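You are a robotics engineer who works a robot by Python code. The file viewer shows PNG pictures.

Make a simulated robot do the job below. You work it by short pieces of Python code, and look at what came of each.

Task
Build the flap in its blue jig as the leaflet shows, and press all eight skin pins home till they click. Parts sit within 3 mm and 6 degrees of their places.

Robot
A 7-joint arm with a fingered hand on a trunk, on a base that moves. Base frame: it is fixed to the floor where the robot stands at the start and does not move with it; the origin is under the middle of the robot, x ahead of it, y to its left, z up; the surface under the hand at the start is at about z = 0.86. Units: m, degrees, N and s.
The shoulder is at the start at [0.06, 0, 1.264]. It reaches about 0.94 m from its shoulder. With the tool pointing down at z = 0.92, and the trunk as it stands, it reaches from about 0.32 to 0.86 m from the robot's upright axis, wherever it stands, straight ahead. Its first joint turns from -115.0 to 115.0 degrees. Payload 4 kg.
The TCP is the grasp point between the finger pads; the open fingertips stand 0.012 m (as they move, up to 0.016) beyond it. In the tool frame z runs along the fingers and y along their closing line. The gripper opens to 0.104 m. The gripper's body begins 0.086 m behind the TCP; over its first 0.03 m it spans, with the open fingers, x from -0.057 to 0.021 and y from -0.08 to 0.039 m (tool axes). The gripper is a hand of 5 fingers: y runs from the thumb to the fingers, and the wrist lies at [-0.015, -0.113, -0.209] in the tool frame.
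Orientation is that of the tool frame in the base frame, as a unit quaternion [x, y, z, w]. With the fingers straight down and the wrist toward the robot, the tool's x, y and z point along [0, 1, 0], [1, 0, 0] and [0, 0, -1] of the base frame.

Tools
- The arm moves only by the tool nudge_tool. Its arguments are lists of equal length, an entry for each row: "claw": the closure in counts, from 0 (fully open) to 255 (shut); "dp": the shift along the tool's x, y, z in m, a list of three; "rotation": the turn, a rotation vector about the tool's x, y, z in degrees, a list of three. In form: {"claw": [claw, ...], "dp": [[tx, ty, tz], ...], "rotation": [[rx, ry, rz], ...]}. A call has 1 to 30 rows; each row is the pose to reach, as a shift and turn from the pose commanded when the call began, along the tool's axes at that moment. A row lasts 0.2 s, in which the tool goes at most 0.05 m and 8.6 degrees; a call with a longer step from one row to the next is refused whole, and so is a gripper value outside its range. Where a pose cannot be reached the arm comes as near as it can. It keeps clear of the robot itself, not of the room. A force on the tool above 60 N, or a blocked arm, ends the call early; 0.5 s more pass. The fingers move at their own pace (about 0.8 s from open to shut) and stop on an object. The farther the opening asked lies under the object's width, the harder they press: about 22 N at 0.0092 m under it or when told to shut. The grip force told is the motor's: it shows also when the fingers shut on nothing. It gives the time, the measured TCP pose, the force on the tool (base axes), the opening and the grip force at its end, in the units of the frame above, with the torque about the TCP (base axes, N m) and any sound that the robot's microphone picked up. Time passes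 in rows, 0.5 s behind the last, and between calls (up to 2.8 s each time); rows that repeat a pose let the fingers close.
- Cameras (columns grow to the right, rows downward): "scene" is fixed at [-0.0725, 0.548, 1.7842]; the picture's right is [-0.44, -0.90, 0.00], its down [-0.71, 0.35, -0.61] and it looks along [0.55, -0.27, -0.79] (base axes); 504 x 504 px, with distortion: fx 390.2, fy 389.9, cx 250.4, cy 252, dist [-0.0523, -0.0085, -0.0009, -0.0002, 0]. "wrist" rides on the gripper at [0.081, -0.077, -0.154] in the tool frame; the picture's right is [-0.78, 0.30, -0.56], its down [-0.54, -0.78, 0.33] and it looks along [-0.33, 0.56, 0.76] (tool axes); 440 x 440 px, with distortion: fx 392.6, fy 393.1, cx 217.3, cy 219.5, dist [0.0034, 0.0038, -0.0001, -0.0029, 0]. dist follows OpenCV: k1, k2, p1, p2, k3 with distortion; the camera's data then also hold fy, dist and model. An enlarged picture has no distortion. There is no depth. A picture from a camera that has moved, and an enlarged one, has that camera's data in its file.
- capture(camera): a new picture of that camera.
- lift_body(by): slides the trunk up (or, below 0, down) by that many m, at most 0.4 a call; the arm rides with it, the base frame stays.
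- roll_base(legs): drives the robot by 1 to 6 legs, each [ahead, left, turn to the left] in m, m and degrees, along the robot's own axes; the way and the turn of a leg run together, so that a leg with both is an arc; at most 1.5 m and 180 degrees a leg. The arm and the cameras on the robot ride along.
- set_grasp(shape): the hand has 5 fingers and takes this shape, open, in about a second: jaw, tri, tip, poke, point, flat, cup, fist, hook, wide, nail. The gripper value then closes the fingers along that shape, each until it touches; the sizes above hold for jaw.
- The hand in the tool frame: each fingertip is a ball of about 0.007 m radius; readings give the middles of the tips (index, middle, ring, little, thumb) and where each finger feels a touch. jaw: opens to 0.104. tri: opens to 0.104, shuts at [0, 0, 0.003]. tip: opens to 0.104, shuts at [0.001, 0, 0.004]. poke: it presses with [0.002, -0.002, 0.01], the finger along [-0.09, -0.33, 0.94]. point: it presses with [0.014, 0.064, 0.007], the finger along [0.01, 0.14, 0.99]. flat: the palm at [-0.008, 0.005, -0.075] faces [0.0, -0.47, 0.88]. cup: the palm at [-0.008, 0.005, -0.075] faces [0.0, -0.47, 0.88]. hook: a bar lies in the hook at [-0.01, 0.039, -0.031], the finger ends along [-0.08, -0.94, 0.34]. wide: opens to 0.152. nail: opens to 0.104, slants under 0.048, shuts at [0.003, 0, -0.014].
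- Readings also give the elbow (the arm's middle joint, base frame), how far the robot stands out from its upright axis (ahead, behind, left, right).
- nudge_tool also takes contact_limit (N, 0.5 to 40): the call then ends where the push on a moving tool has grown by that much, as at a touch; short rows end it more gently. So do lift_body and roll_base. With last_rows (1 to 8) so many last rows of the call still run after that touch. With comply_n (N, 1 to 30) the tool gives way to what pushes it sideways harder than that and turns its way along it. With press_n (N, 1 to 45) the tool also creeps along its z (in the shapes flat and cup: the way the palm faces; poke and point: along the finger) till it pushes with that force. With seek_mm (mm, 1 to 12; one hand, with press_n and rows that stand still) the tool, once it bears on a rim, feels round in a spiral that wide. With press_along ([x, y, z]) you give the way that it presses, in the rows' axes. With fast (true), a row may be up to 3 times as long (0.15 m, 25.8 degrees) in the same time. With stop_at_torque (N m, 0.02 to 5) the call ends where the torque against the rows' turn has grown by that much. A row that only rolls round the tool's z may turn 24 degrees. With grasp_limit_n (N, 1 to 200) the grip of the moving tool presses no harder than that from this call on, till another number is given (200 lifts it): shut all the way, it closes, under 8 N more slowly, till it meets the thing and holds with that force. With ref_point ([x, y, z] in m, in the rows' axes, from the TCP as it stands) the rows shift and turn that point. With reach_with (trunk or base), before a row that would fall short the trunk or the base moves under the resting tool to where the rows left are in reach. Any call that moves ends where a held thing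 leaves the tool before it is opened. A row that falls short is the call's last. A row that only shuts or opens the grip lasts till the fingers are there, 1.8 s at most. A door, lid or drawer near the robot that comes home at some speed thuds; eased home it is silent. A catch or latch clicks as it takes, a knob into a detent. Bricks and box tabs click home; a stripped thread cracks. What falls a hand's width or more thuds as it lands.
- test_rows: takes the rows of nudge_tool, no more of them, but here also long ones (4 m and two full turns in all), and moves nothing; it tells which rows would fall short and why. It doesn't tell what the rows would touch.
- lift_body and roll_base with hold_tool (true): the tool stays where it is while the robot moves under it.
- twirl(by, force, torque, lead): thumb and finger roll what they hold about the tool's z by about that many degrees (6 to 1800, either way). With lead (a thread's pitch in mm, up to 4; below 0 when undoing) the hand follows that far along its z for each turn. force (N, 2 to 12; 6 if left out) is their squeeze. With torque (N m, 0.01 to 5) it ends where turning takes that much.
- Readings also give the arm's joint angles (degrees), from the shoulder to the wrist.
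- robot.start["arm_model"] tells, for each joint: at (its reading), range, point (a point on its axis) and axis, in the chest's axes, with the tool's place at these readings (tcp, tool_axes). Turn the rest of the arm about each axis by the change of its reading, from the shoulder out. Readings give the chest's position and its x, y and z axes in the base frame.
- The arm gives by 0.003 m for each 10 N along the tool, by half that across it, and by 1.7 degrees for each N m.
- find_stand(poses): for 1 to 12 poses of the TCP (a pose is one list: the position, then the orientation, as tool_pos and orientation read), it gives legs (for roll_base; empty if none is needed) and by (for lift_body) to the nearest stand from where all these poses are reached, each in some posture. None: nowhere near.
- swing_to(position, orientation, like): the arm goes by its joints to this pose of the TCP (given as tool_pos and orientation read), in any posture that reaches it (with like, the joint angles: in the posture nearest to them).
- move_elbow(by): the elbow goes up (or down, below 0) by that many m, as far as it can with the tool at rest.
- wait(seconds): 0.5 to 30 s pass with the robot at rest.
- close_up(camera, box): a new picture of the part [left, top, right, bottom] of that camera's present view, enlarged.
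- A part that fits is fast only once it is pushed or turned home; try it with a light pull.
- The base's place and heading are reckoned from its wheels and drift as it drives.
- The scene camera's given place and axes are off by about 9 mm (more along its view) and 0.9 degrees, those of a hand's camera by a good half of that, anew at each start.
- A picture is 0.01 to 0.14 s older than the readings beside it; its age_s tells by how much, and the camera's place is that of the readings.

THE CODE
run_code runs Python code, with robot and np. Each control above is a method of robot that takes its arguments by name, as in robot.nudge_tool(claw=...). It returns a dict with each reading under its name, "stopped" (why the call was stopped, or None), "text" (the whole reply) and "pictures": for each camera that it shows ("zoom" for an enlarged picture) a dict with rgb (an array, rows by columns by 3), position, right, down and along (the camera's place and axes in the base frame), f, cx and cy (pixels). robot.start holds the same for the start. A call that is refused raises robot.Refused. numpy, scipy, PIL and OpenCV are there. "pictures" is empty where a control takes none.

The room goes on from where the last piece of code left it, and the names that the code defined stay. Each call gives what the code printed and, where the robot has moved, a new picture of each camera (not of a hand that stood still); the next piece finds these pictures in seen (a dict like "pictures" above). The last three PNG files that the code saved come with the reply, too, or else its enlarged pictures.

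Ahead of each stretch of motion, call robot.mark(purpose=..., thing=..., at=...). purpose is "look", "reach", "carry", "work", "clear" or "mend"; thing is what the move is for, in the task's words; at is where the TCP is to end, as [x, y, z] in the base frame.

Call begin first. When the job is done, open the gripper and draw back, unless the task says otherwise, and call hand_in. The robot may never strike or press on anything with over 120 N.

Request:
begin()

```text
The code runs in /workdir/runs/start0.
clock: 0.0
tool_pos: [0.4769, -0.0658, 1.0918]
orientation: [0.707, 0.707, 0.0, 0.0]
force: [-0.1, -0.1, -0.1]
torque: [0.03, 0.02, 0.0]
opening: 0.1035
grip_force: 0.1
shape: jaw
fingertips: [[0.006, 0.0578, 0.0038], [-0.0105, 0.059, 0.0038], [-0.0271, 0.0595, -0.0003], [-0.0426, 0.0572, -0.0194], [-0.0003, -0.059, 0.0026]]
joint angles: [20.3, 19.8, 6.0, 126.6, -72.1, -7.5, 58.9]
elbow: [0.1705, -0.0427, 1.5927]
trunk travel left (down, up): [-0.844, 0.146]
robot x, y, heading: [-0.0014, 0.0011, -0.1]
stands out: [0.552, 0.276, 0.276, 0.276]
chest position: [0.0011, 0.0005, 1.2639]
chest axes: [[1.0, 0.0, -0.0011], [0.0, 1.0, -0.0004], [0.0011, 0.0004, 1.0]]
at 0 s; pictures: scene, wrist
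```

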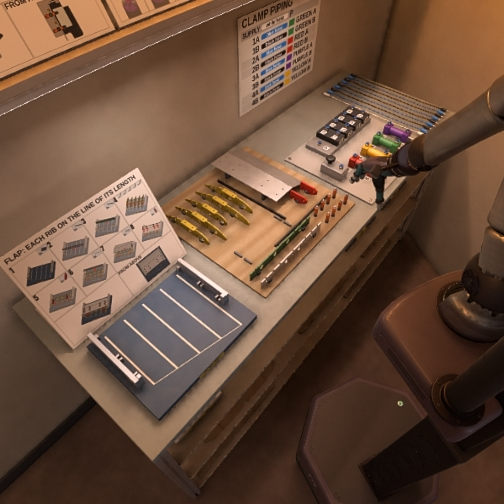

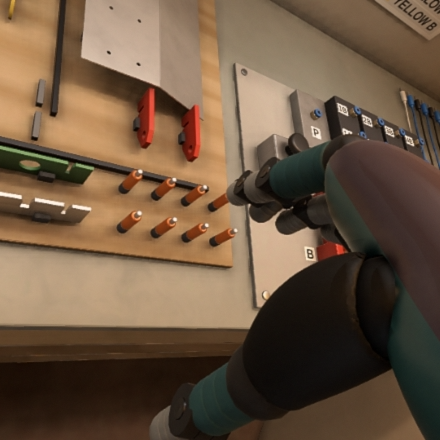

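```python
from PIL import Image
import cv2, json
print(robot.start.keys())
print(robot.start['arm_model'])
def cu(cam, box, name=None):
    r = robot.close_up(camera=cam, box=box)
    p = r['pictures']['zoom']
    if name: Image.fromarray(p['rgb']).save(name)
    return p
p=cu('scene',[0,160,190,350],'a.png')
print(p['rgb'].shape, {k:v for k,v in p.items() if k!='rgb'})
p=cu('scene',[160,130,370,340],'b.png')
p=cu('scene',[75,245,265,435],'c.png')
```

```text
dict_keys(['stopped', 'text', 'clock', 'tool_pos', 'orientation', 'force', 'torque', 'opening', 'grip_force', 'shape', 'fingertips', 'joint angles', 'elbow', 'trunk travel left (down, up)', 'robot x, y, heading', 'stands out', 'chest position', 'chest axes', 'pictures', 'arm_model'])
{'at': [20.32, 19.81, 5.98, 126.64, -72.08, -7.49, 58.91], 'range': [[-112.0, 112.0], [-18.0, 155.0], [-147.0, 147.0], [2.0, 152.0], [-164.0, 164.0], [-115.0, 115.0], [-172.0, 172.0]], 'point': [[0.0588, -0.0004, -0.0998], [0.0587, -0.0004, 0.0002], [0.0919, -0.0128, 0.099], [0.1695, -0.0418, 0.3296], [0.2305, -0.0543, 0.2364], [0.3601, -0.0809, 0.0386], [0.4023, -0.0809, -0.0173]], 'axis': [[0.0011, 0.0004, -1.0], [0.3472, 0.9378, 0.0007], [0.3168, -0.118, 0.9411], [0.2533, 0.9667, 0.0359], [0.5443, -0.1117, -0.8314], [-0.683, 0.5164, -0.5166], [0.6032, 0.0, -0.7976]], 'slides': [False, False, False, False, False, False, False], 'tcp': [0.4739, -0.0659, -0.1705], 'tool_axes': [[0.0001, 1.0, 0.0], [1.0, -0.0001, 0.0017], [0.0017, 0.0, -1.0]]}
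(504, 504, 3) {'position': array([-0.0725,  0.548 ,  1.7842]), 'right': array([-0.4406, -0.8977,  0.    ]), 'down': array([-0.7083,  0.3477, -0.6143]), 'along': array([ 0.5515, -0.2707, -0.789 ]), 'f': 996.8, 'cx': 658.4, 'cy': 243.4, 'age_s': 0.069}
at 0 s; pictures: a.png, b.png, c.png
```

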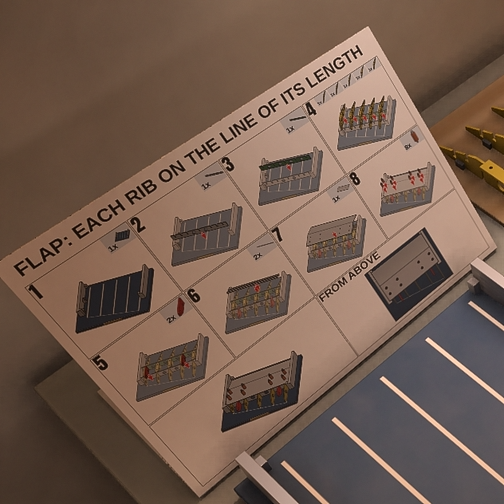

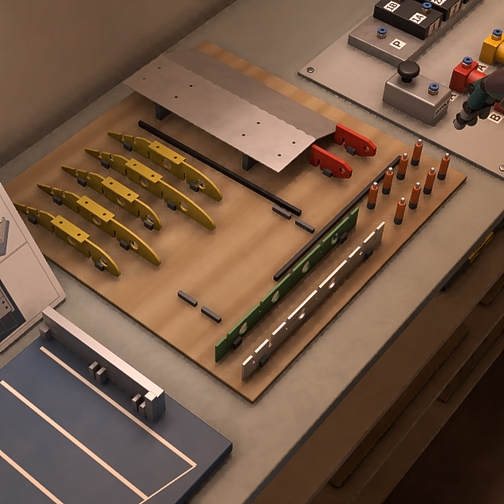

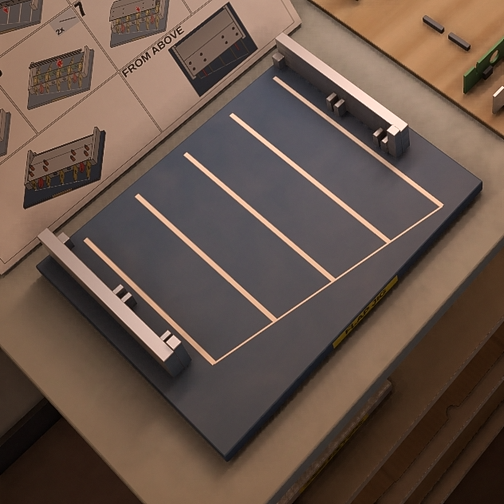

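```python
def cu2(cam, box, name, s=2):
    p=cu(cam,box)
    im=Image.fromarray(p['rgb']); im=im.resize((im.width*s,im.height*s),Image.LANCZOS); im.save(name); return p
cu2('scene',[15,225,99,309],'a.png')
cu2('scene',[85,175,169,259],'b.png')
cu2('scene',[40,255,124,339],'c.png')
```

```text
at 0 s; pictures: a.png, b.png, c.png
```

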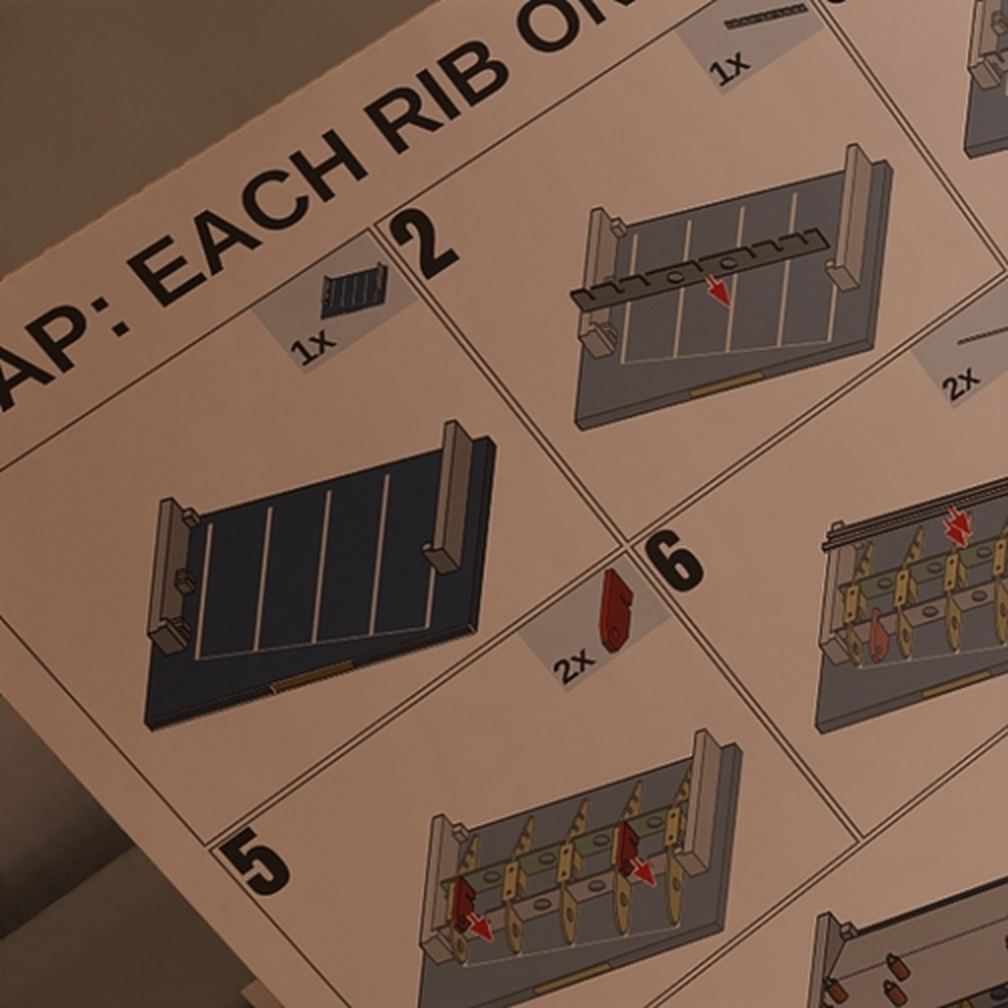

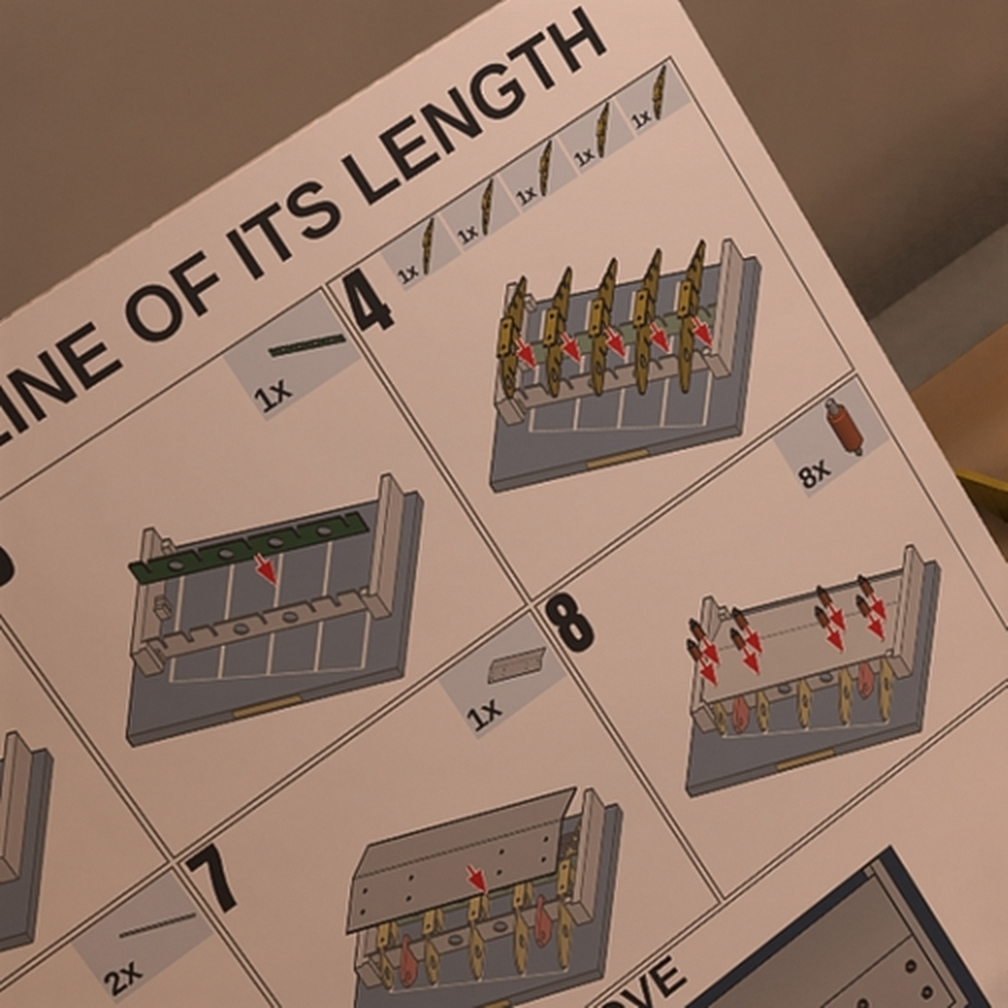

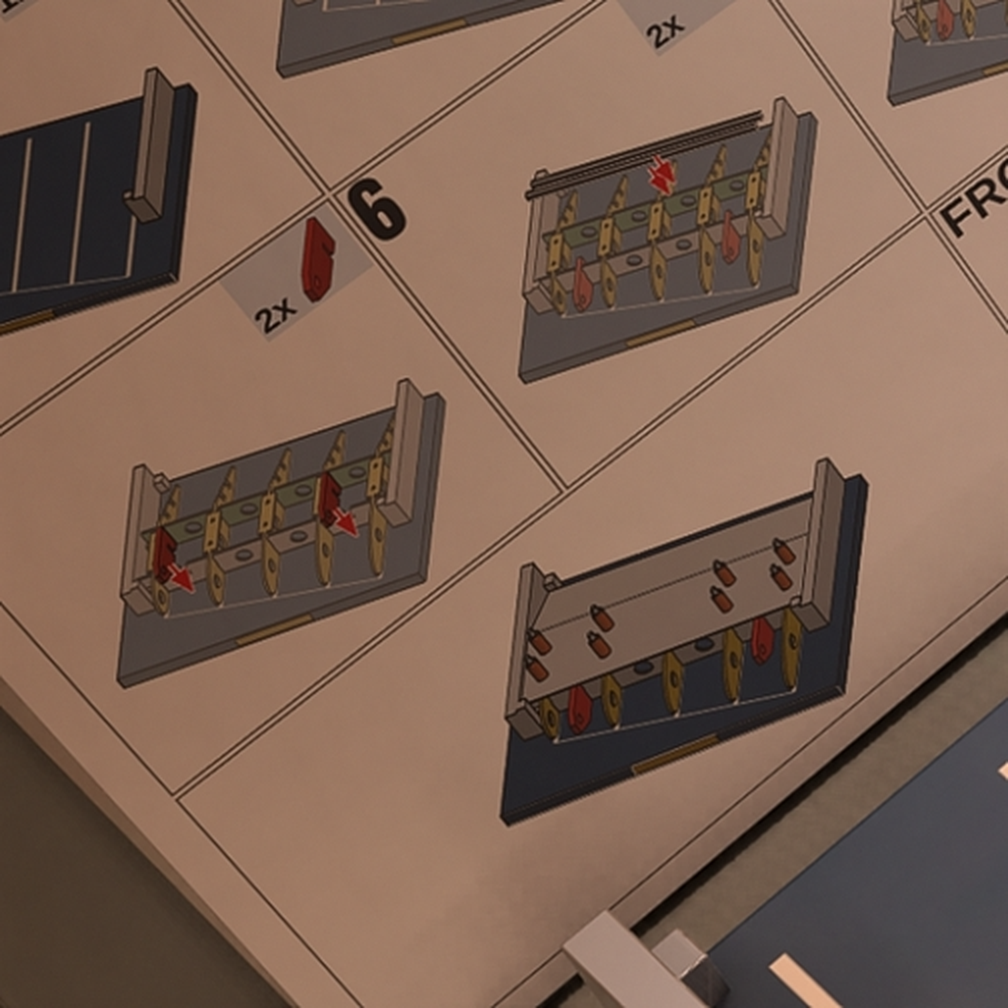

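```python
cu2('scene',[160,172,244,256],'a.png')
cu2('scene',[240,215,324,299],'b.png')
cu2('scene',[275,165,359,249],'c.png')
```

```text
at 0 s; pictures: a.png, b.png, c.png
```

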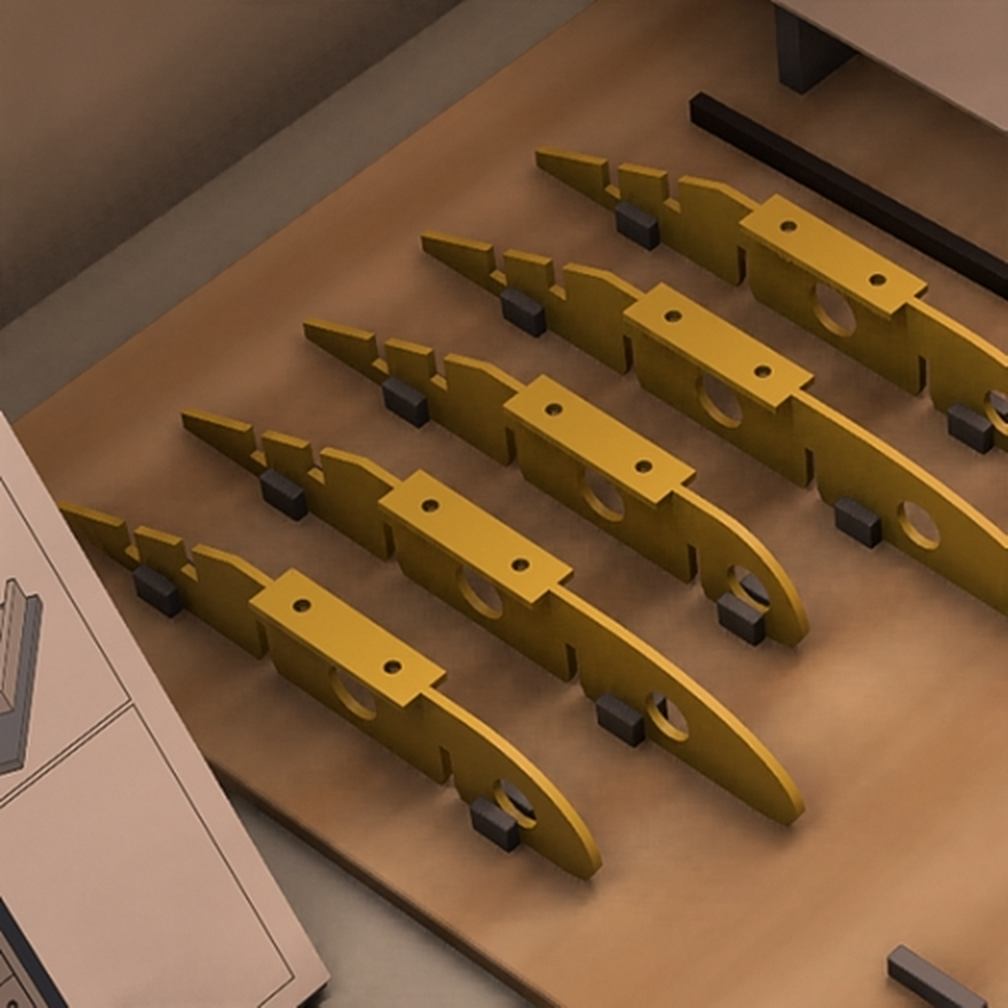

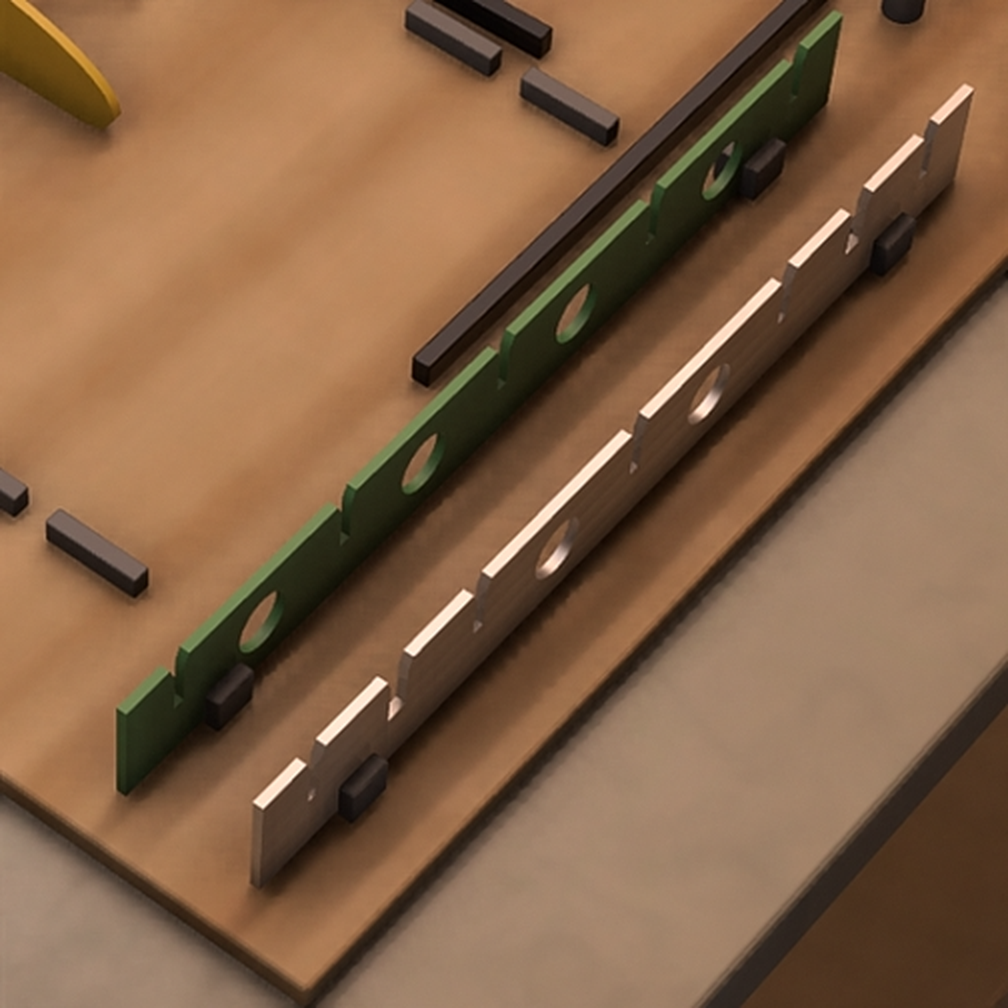

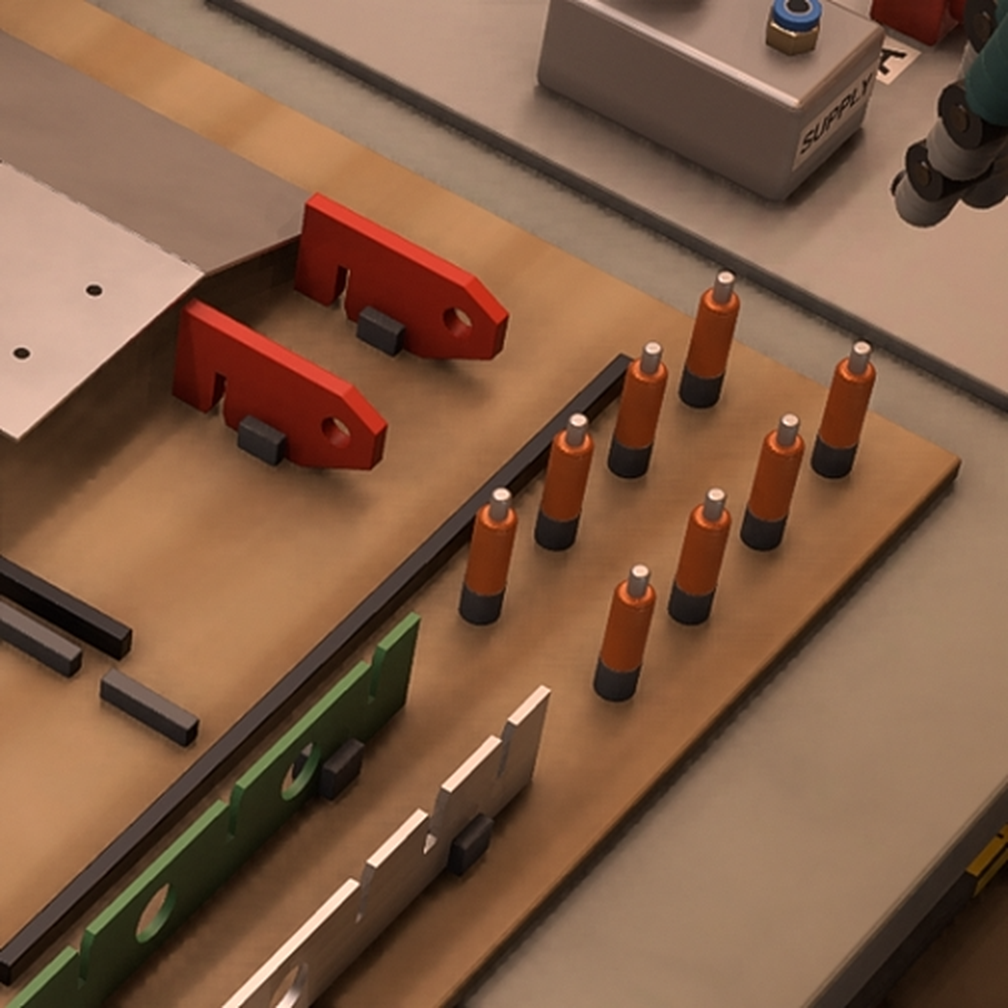

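```python
cu2('scene',[165,245,249,329],'a.png')
cu2('scene',[80,320,164,404],'b.png')
cu2('scene',[205,135,305,235],'c.png')
```

```text
at 0 s; pictures: a.png, b.png, c.png
```

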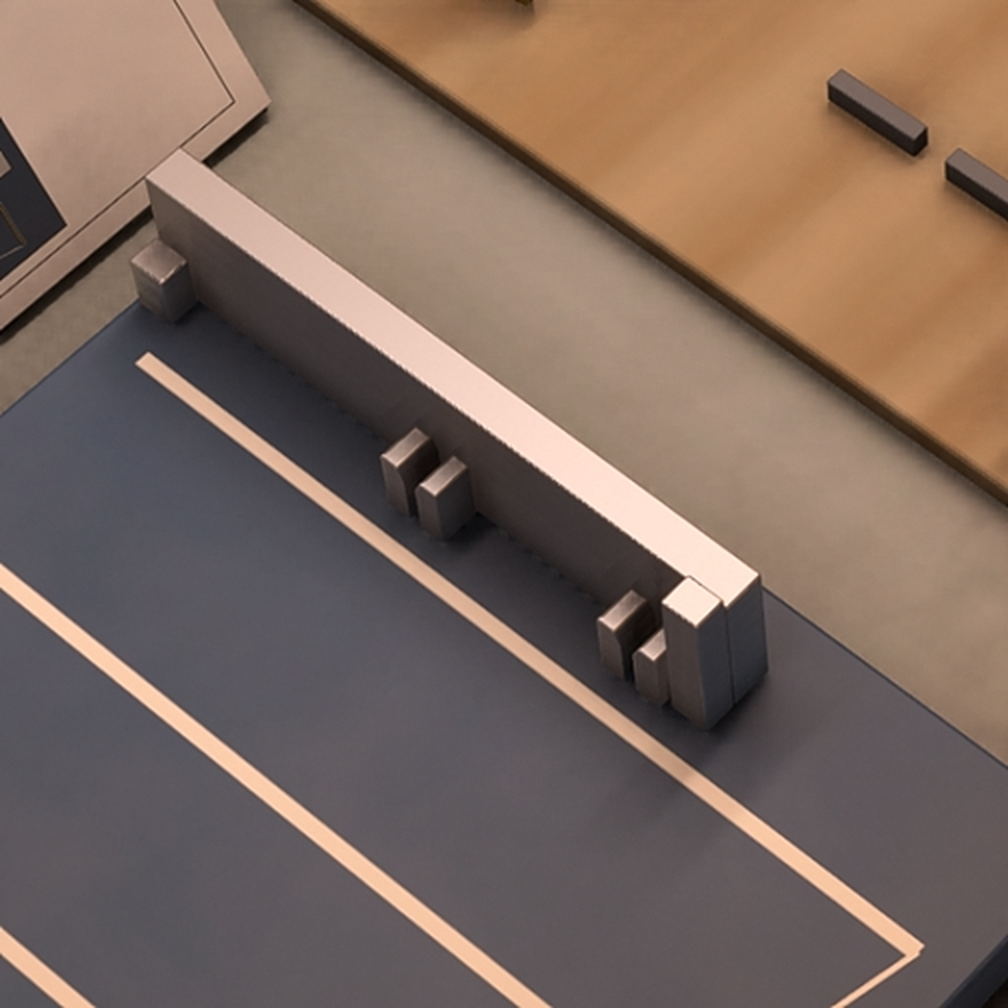

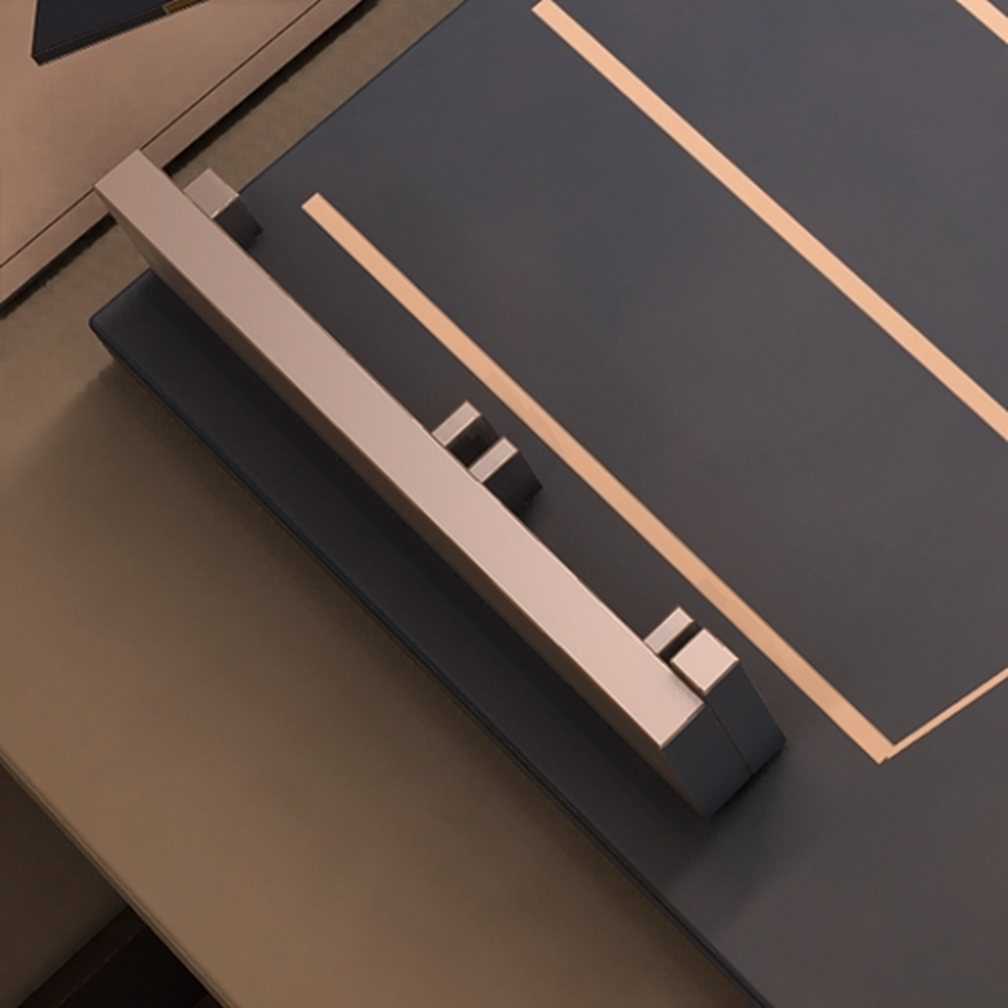

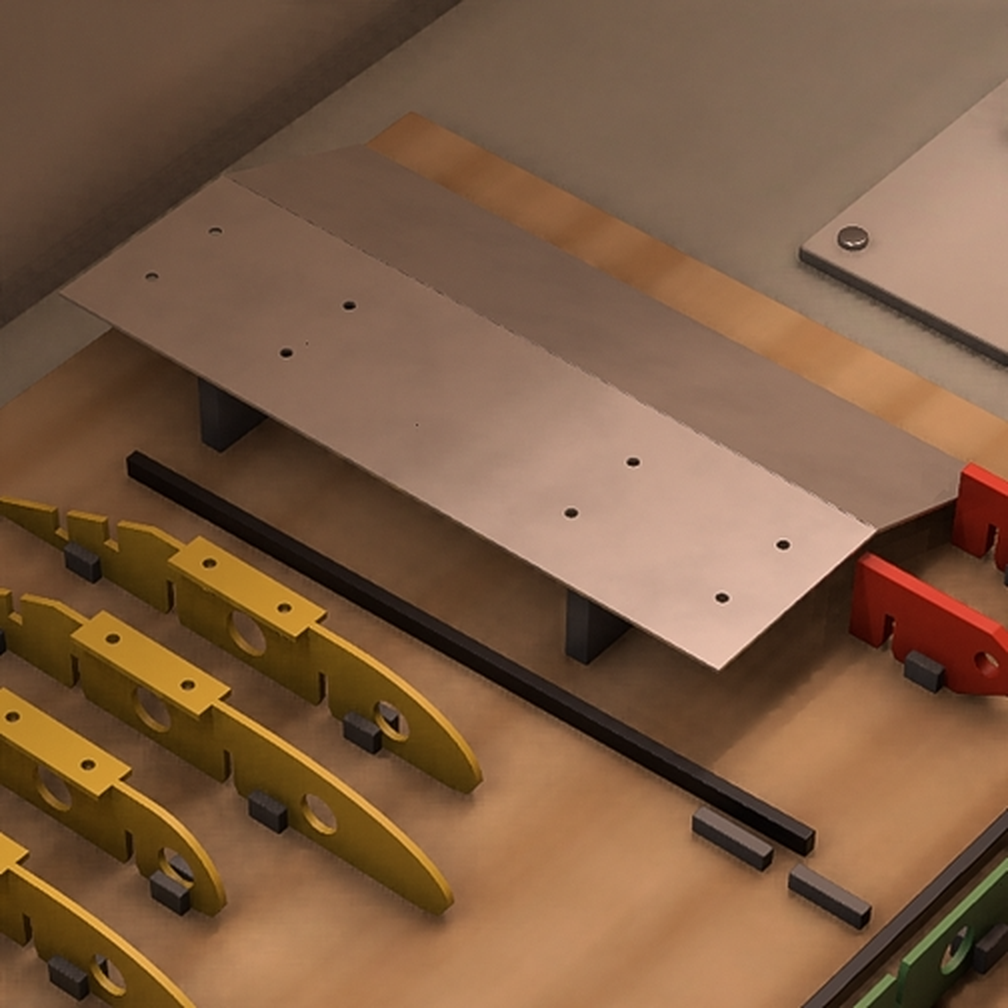

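```python
cu2('wrist',[0,120,130,250],'a.png')
cu2('wrist',[100,70,260,260],'b.png')
cu2('scene',[110,220,194,304],'c.png')
```

```text
at 0 s; pictures: a.png, b.png, c.png
```

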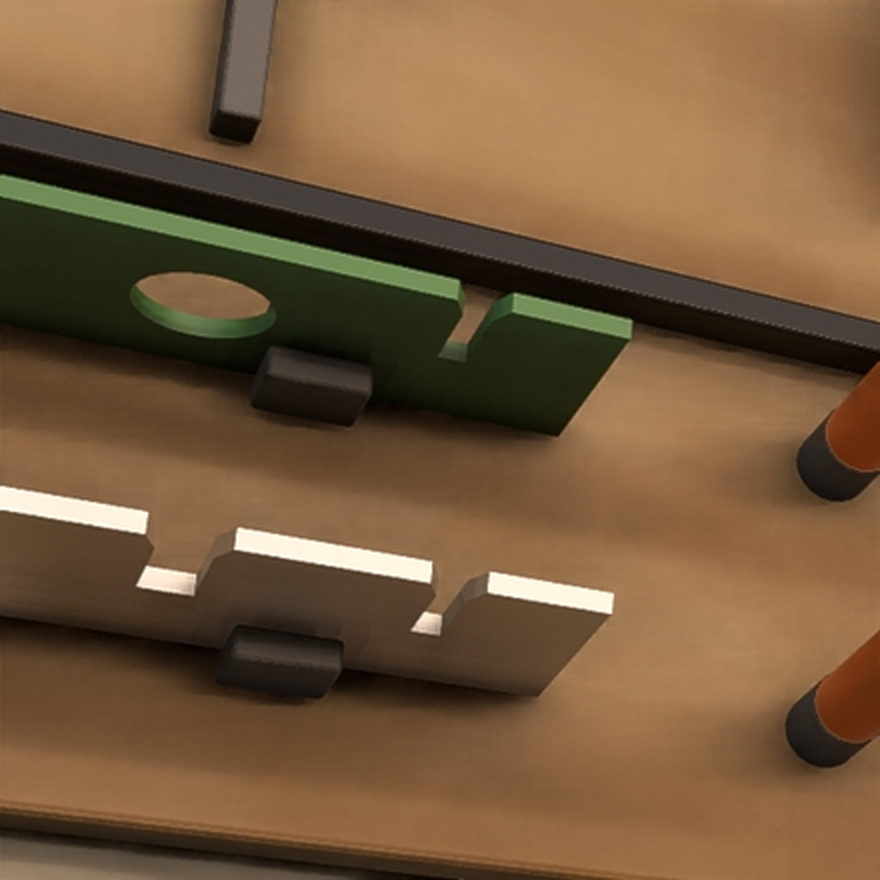

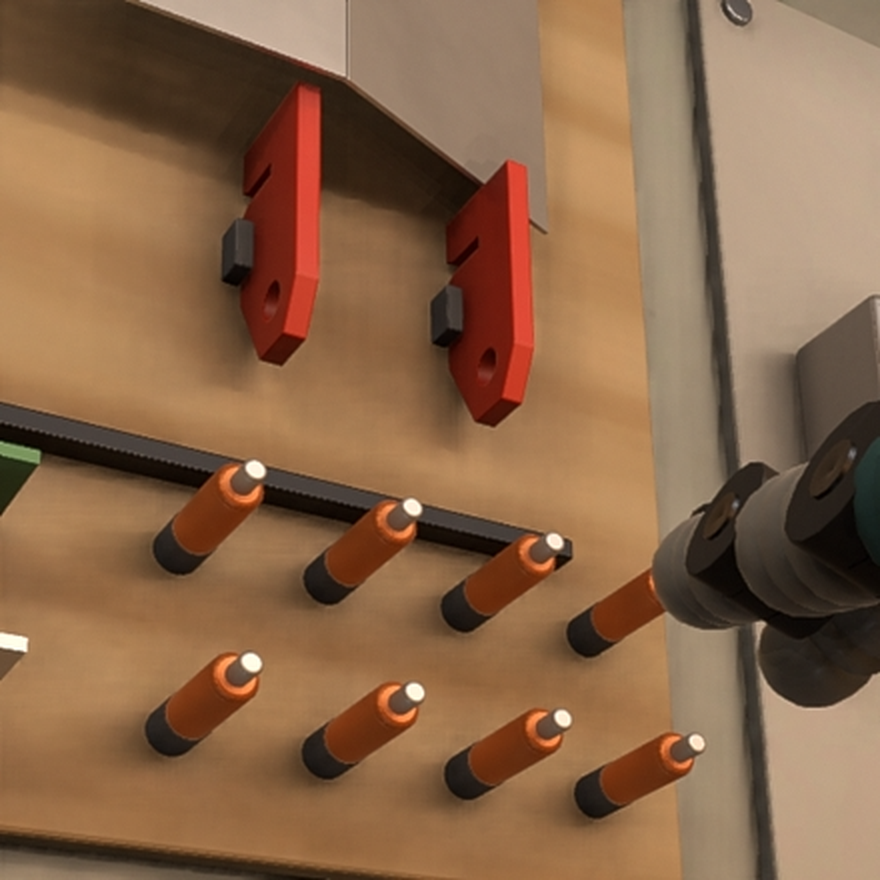

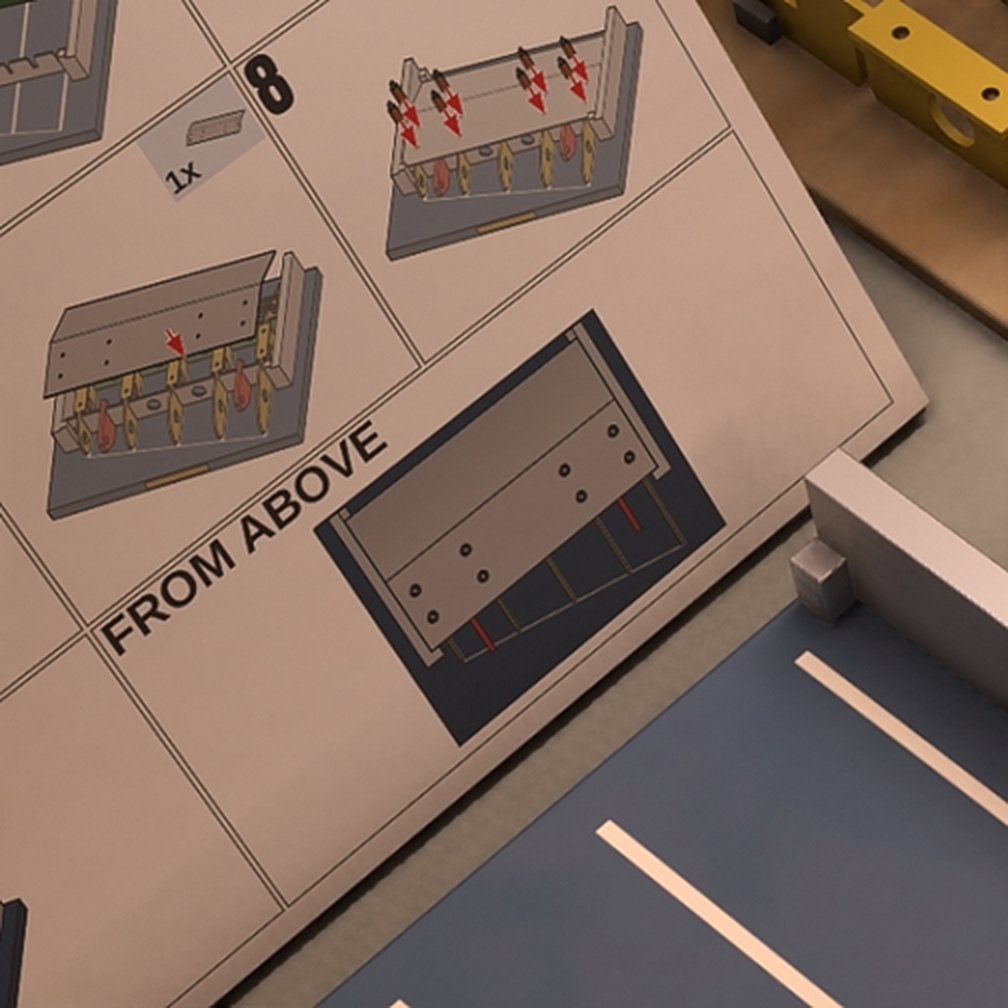

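```python
from scipy.spatial.transform import Rotation as Rot
from PIL import ImageDraw
import pickle, os
np.set_printoptions(precision=4, suppress=True, linewidth=160)
print(robot.start['pictures']['scene'].keys())
for c in ['scene','wrist']:
    print({k:v for k,v in robot.start['pictures'][c].items() if k!='rgb'})
def camR(p): return np.array([p['right'],p['down'],p['along']]).T
def proj(p,P):
    P=np.atleast_2d(P); q=(P-p['position'])@camR(p)
    return np.c_[p['f']*q[:,0]/q[:,2]+p['cx'], p['f']*q[:,1]/q[:,2]+p['cy']]
def ray(p,u,v):
    d=camR(p)@np.array([(u-p['cx'])/p['f'],(v-p['cy'])/p['f'],1.]); return d/np.linalg.norm(d)
def hit(p,u,v,z):
    d=ray(p,u,v); return p['position']+d*(z-p['position'][2])/d[2]
# mosaic of scene at 6x
def mosaic(cam, x0,y0,x1,y1, step=76, size=84):
    tiles=[]
    for y in range(y0,y1,step):
        for x in range(x0,x1,step):
            xx=min(x,504-size); yy=min(y,504-size)
            tiles.append(cu(cam,[xx,yy,xx+size,yy+size]))
    return tiles
T0=mosaic('scene',70,130,370,430)
print(len(T0),[ (t['f'],t['cx'],t['cy']) for t in T0[:3]])
def ortho(tiles,xr,yr,z,res=0.0005):
    # picture: up=+x, right=-y
    xs=np.arange(xr[1],xr[0],-res); ys=np.arange(yr[1],yr[0],-res)
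    X,Y=np.meshgrid(xs,ys,indexing='ij'); P=np.c_[X.ravel(),Y.ravel(),np.full(X.size,z)]
    out=np.zeros(X.shape+(3,),np.uint8); best=np.full(X.shape,-1.)
    for t in tiles:
        uv=proj(t,P).astype(np.float32); u=uv[:,0].reshape(X.shape); v=uv[:,1].reshape(X.shape)
        h,w=t['rgb'].shape[:2]
        m=np.minimum(np.minimum(u,w-1-u),np.minimum(v,h-1-v))
        im=cv2.remap(t['rgb'],u,v,cv2.INTER_CUBIC)
        k=(m>best)&(m>=0); out[k]=im[k]; best[k]=m[k]
    return out
def grid(im,xr,yr,res,g=0.05):
    im=Image.fromarray(im); d=ImageDraw.Draw(im)
    for x in np.arange(np.ceil(xr[0]/g)*g,xr[1],g):
        r=(xr[1]-x)/res; d.line([(0,r),(12,r)],fill=(0,255,255)); d.text((14,r-5),'%.3f'%x,fill=(0,255,255))
        for y in np.arange(np.ceil(yr[0]/g)*g,yr[1],g):
            c=(yr[1]-y)/res; d.line([(c-3,r),(c+3,r)],fill=(0,255,255)); d.line([(c,r-3),(c,r+3)],fill=(0,255,255))
    for y in np.arange(np.ceil(yr[0]/g)*g,yr[1],g):
        c=(yr[1]-y)/res; d.text((c-12,2),'%.3f'%y,fill=(0,255,255))
    return im
xr=(0.33,0.9); yr=(-0.1,0.85)
grid(ortho(T0,xr,yr,0.868,0.0007),xr,yr,0.0007).save('a.png')
```

```text
dict_keys(['position', 'right', 'down', 'along', 'f', 'cx', 'cy', 'fy', 'dist', 'model', 'age_s', 'rgb'])
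{'position': array([-0.0725,  0.548 ,  1.7842]), 'right': array([-0.4406, -0.8977,  0.    ]), 'down': array([-0.7083,  0.3477, -0.6143]), 'along': array([ 0.5515, -0.2707, -0.789 ]), 'f': 390.2, 'cx': 250.4, 'cy': 252.0, 'fy': 389.9, 'dist': array([-0.0523, -0.0085, -0.0009, -0.0002,  0.    ]), 'model': 'radial', 'age_s': 0.069}
{'position': array([0.3984, 0.0169, 1.2458]), 'right': array([ 0.2958, -0.7764,  0.5566]), 'down': array([-0.7769, -0.5346, -0.3327]), 'along': array([ 0.5559, -0.3341, -0.7612]), 'f': 392.6, 'cx': 217.3, 'cy': 219.5, 'fy': 393.1, 'dist': array([ 0.0034,  0.0038, -0.0001, -0.0029,  0.    ]), 'model': 'radial', 'age_s': 0.076}
16 [(2267.3, 1066.1, 723.0), (2310.6, 624.1, 729.0), (2319.9, 170.5, 729.9)]
at 0 s; pictures: a.png
```

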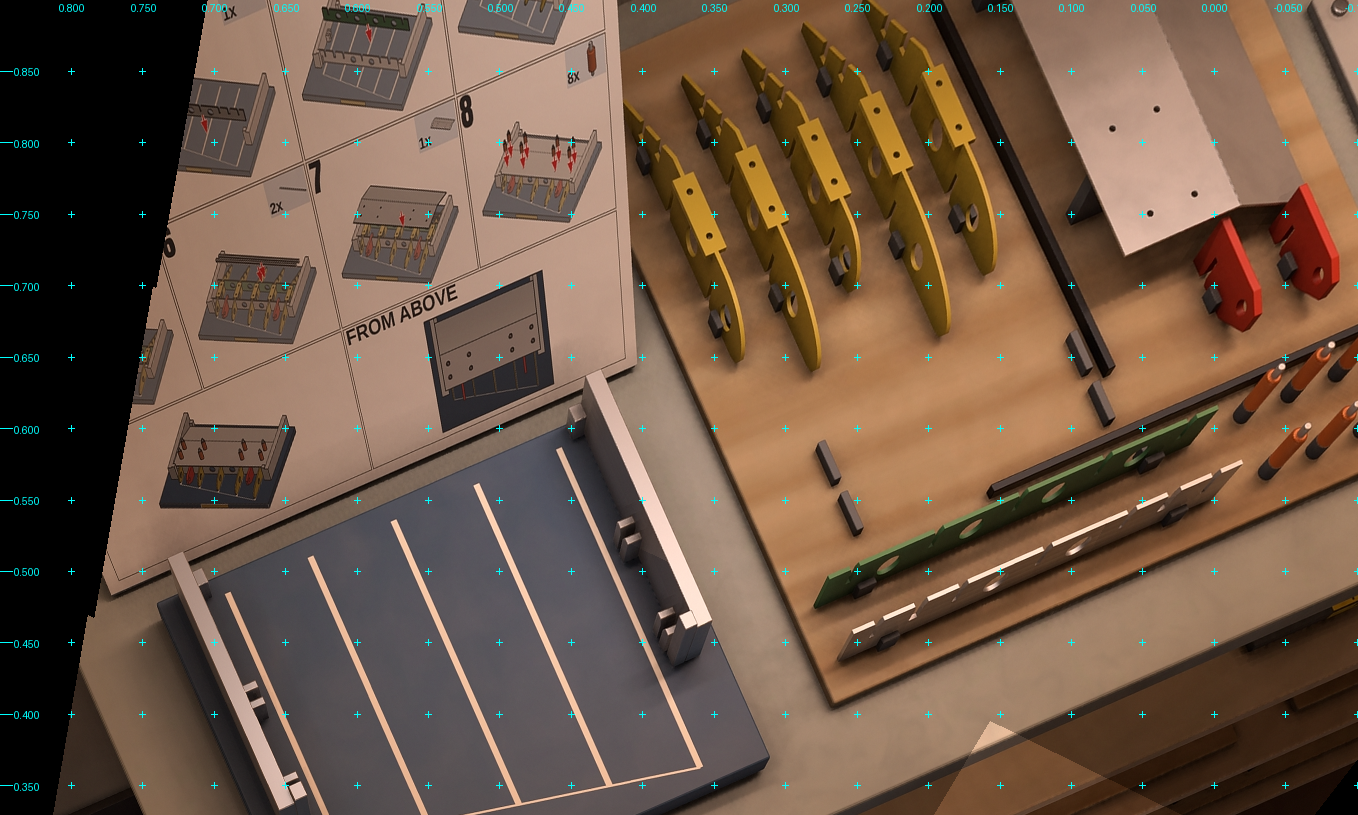

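```python
def px(u,v,s=2): return ((u+0.5)/s-0.5,(v+0.5)/s-0.5)
Z={}
Z['s_spar']=cu('scene',[240,215,324,299]); Z['s_pin']=cu('scene',[275,165,359,249]); Z['s_rib']=cu('scene',[160,172,244,256])
Z['s_jr']=cu('scene',[165,245,249,329]); Z['s_jl']=cu('scene',[80,320,164,404]); Z['s_skin']=cu('scene',[205,135,305,235])
Z['w0_spar']=cu('wrist',[0,120,130,250]); Z['w0_pin']=cu('wrist',[100,70,260,260])
def tri(obs):
    A=np.zeros((3,3)); b=np.zeros(3); L=[]
    for p,(u,v) in obs:
        d=ray(p,u,v); M=np.eye(3)-np.outer(d,d); A+=M; b+=M@p['position']; L.append((M,p['position']))
    X=np.linalg.solve(A,b); return X,[round(float(np.linalg.norm(M@(X-c))*1000),2) for M,c in L]
for n,a,ua,b,ub in [('g top','s_spar',(843,15),'w0_spar',(631,338)),('g bot','s_spar',(828,105),'w0_spar',(558,436)),
   ('s top','s_spar',(973,90),'w0_spar',(612,613)),('s bot','s_spar',(953,178),'w0_spar',(540,695)),
   ('p1','s_pin',(501,495),'w0_pin',(255,470)),('p2','s_pin',(577,421),'w0_pin',(412,508)),('p3','s_pin',(653,348),'w0_pin',(554,542)),
   ('p5','s_pin',(640,571),'w0_pin',(251,662)),('p6','s_pin',(716,495),'w0_pin',(414,692)),('p7','s_pin',(790,421),'w0_pin',(562,718)),('p8','s_pin',(862,347),'w0_pin',(696,742)),
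   ('skin bend','s_pin',(205,274),'w0_pin',(346,77))]:
    print(n,tri([(Z[a],px(*ua)),(Z[b],px(*ub))]))
th=np.radians(24.0)
def ortho_t(tiles,ur,vr,z,res,th):
    us=np.arange(ur[1],ur[0],-res); vs=np.arange(vr[1],vr[0],-res)
    U,V=np.meshgrid(us,vs,indexing='ij'); X=U*np.cos(th)-V*np.sin(th); Y=U*np.sin(th)+V*np.cos(th)
    P=np.c_[X.ravel(),Y.ravel(),np.full(X.size,z)]
    out=np.zeros(X.shape+(3,),np.uint8); best=np.full(X.shape,-1.)
    for t in tiles:
        uv=proj(t,P).astype(np.float32); u=uv[:,0].reshape(X.shape); v=uv[:,1].reshape(X.shape)
        h,w=t['rgb'].shape[:2]
        m=np.minimum(np.minimum(u,w-1-u),np.minimum(v,h-1-v))
        im=cv2.remap(t['rgb'],u,v,cv2.INTER_CUBIC)
        k=(m>best)&(m>=0); out[k]=im[k]; best[k]=m[k]
    return out
ur=(0.36,1.0); vr=(-0.45,0.55)
grid(ortho_t(T0,ur,vr,0.868,0.0007,th),ur,vr,0.0007).save('a.png')
```

```text
g top (array([0.6128, 0.0061, 0.8856]), [9.85, 9.85])
g bot (array([0.6136, 0.0057, 0.8484]), [9.64, 9.64])
s top (array([ 0.579 , -0.014 ,  0.8766]), [8.24, 8.24])
s bot (array([ 0.5798, -0.0144,  0.8395]), [7.77, 7.77])
p1 (array([ 0.6366, -0.0328,  0.894 ]), [10.76, 10.76])
p2 (array([ 0.6552, -0.0697,  0.8907]), [11.47, 11.47])
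p3 (array([ 0.6713, -0.1057,  0.8907]), [12.25, 12.25])
p5 (array([ 0.6031, -0.0567,  0.8814]), [9.03, 9.03])
p6 (array([ 0.6249, -0.0971,  0.8733]), [9.63, 9.63])
p7 (array([ 0.6487, -0.1398,  0.8636]), [10.51, 10.51])
p8 (array([ 0.6736, -0.1842,  0.8536]), [11.23, 11.23])
skin bend (array([0.7328, 0.0017, 0.9132]), [13.14, 13.14])
at 0 s; pictures: a.png
```

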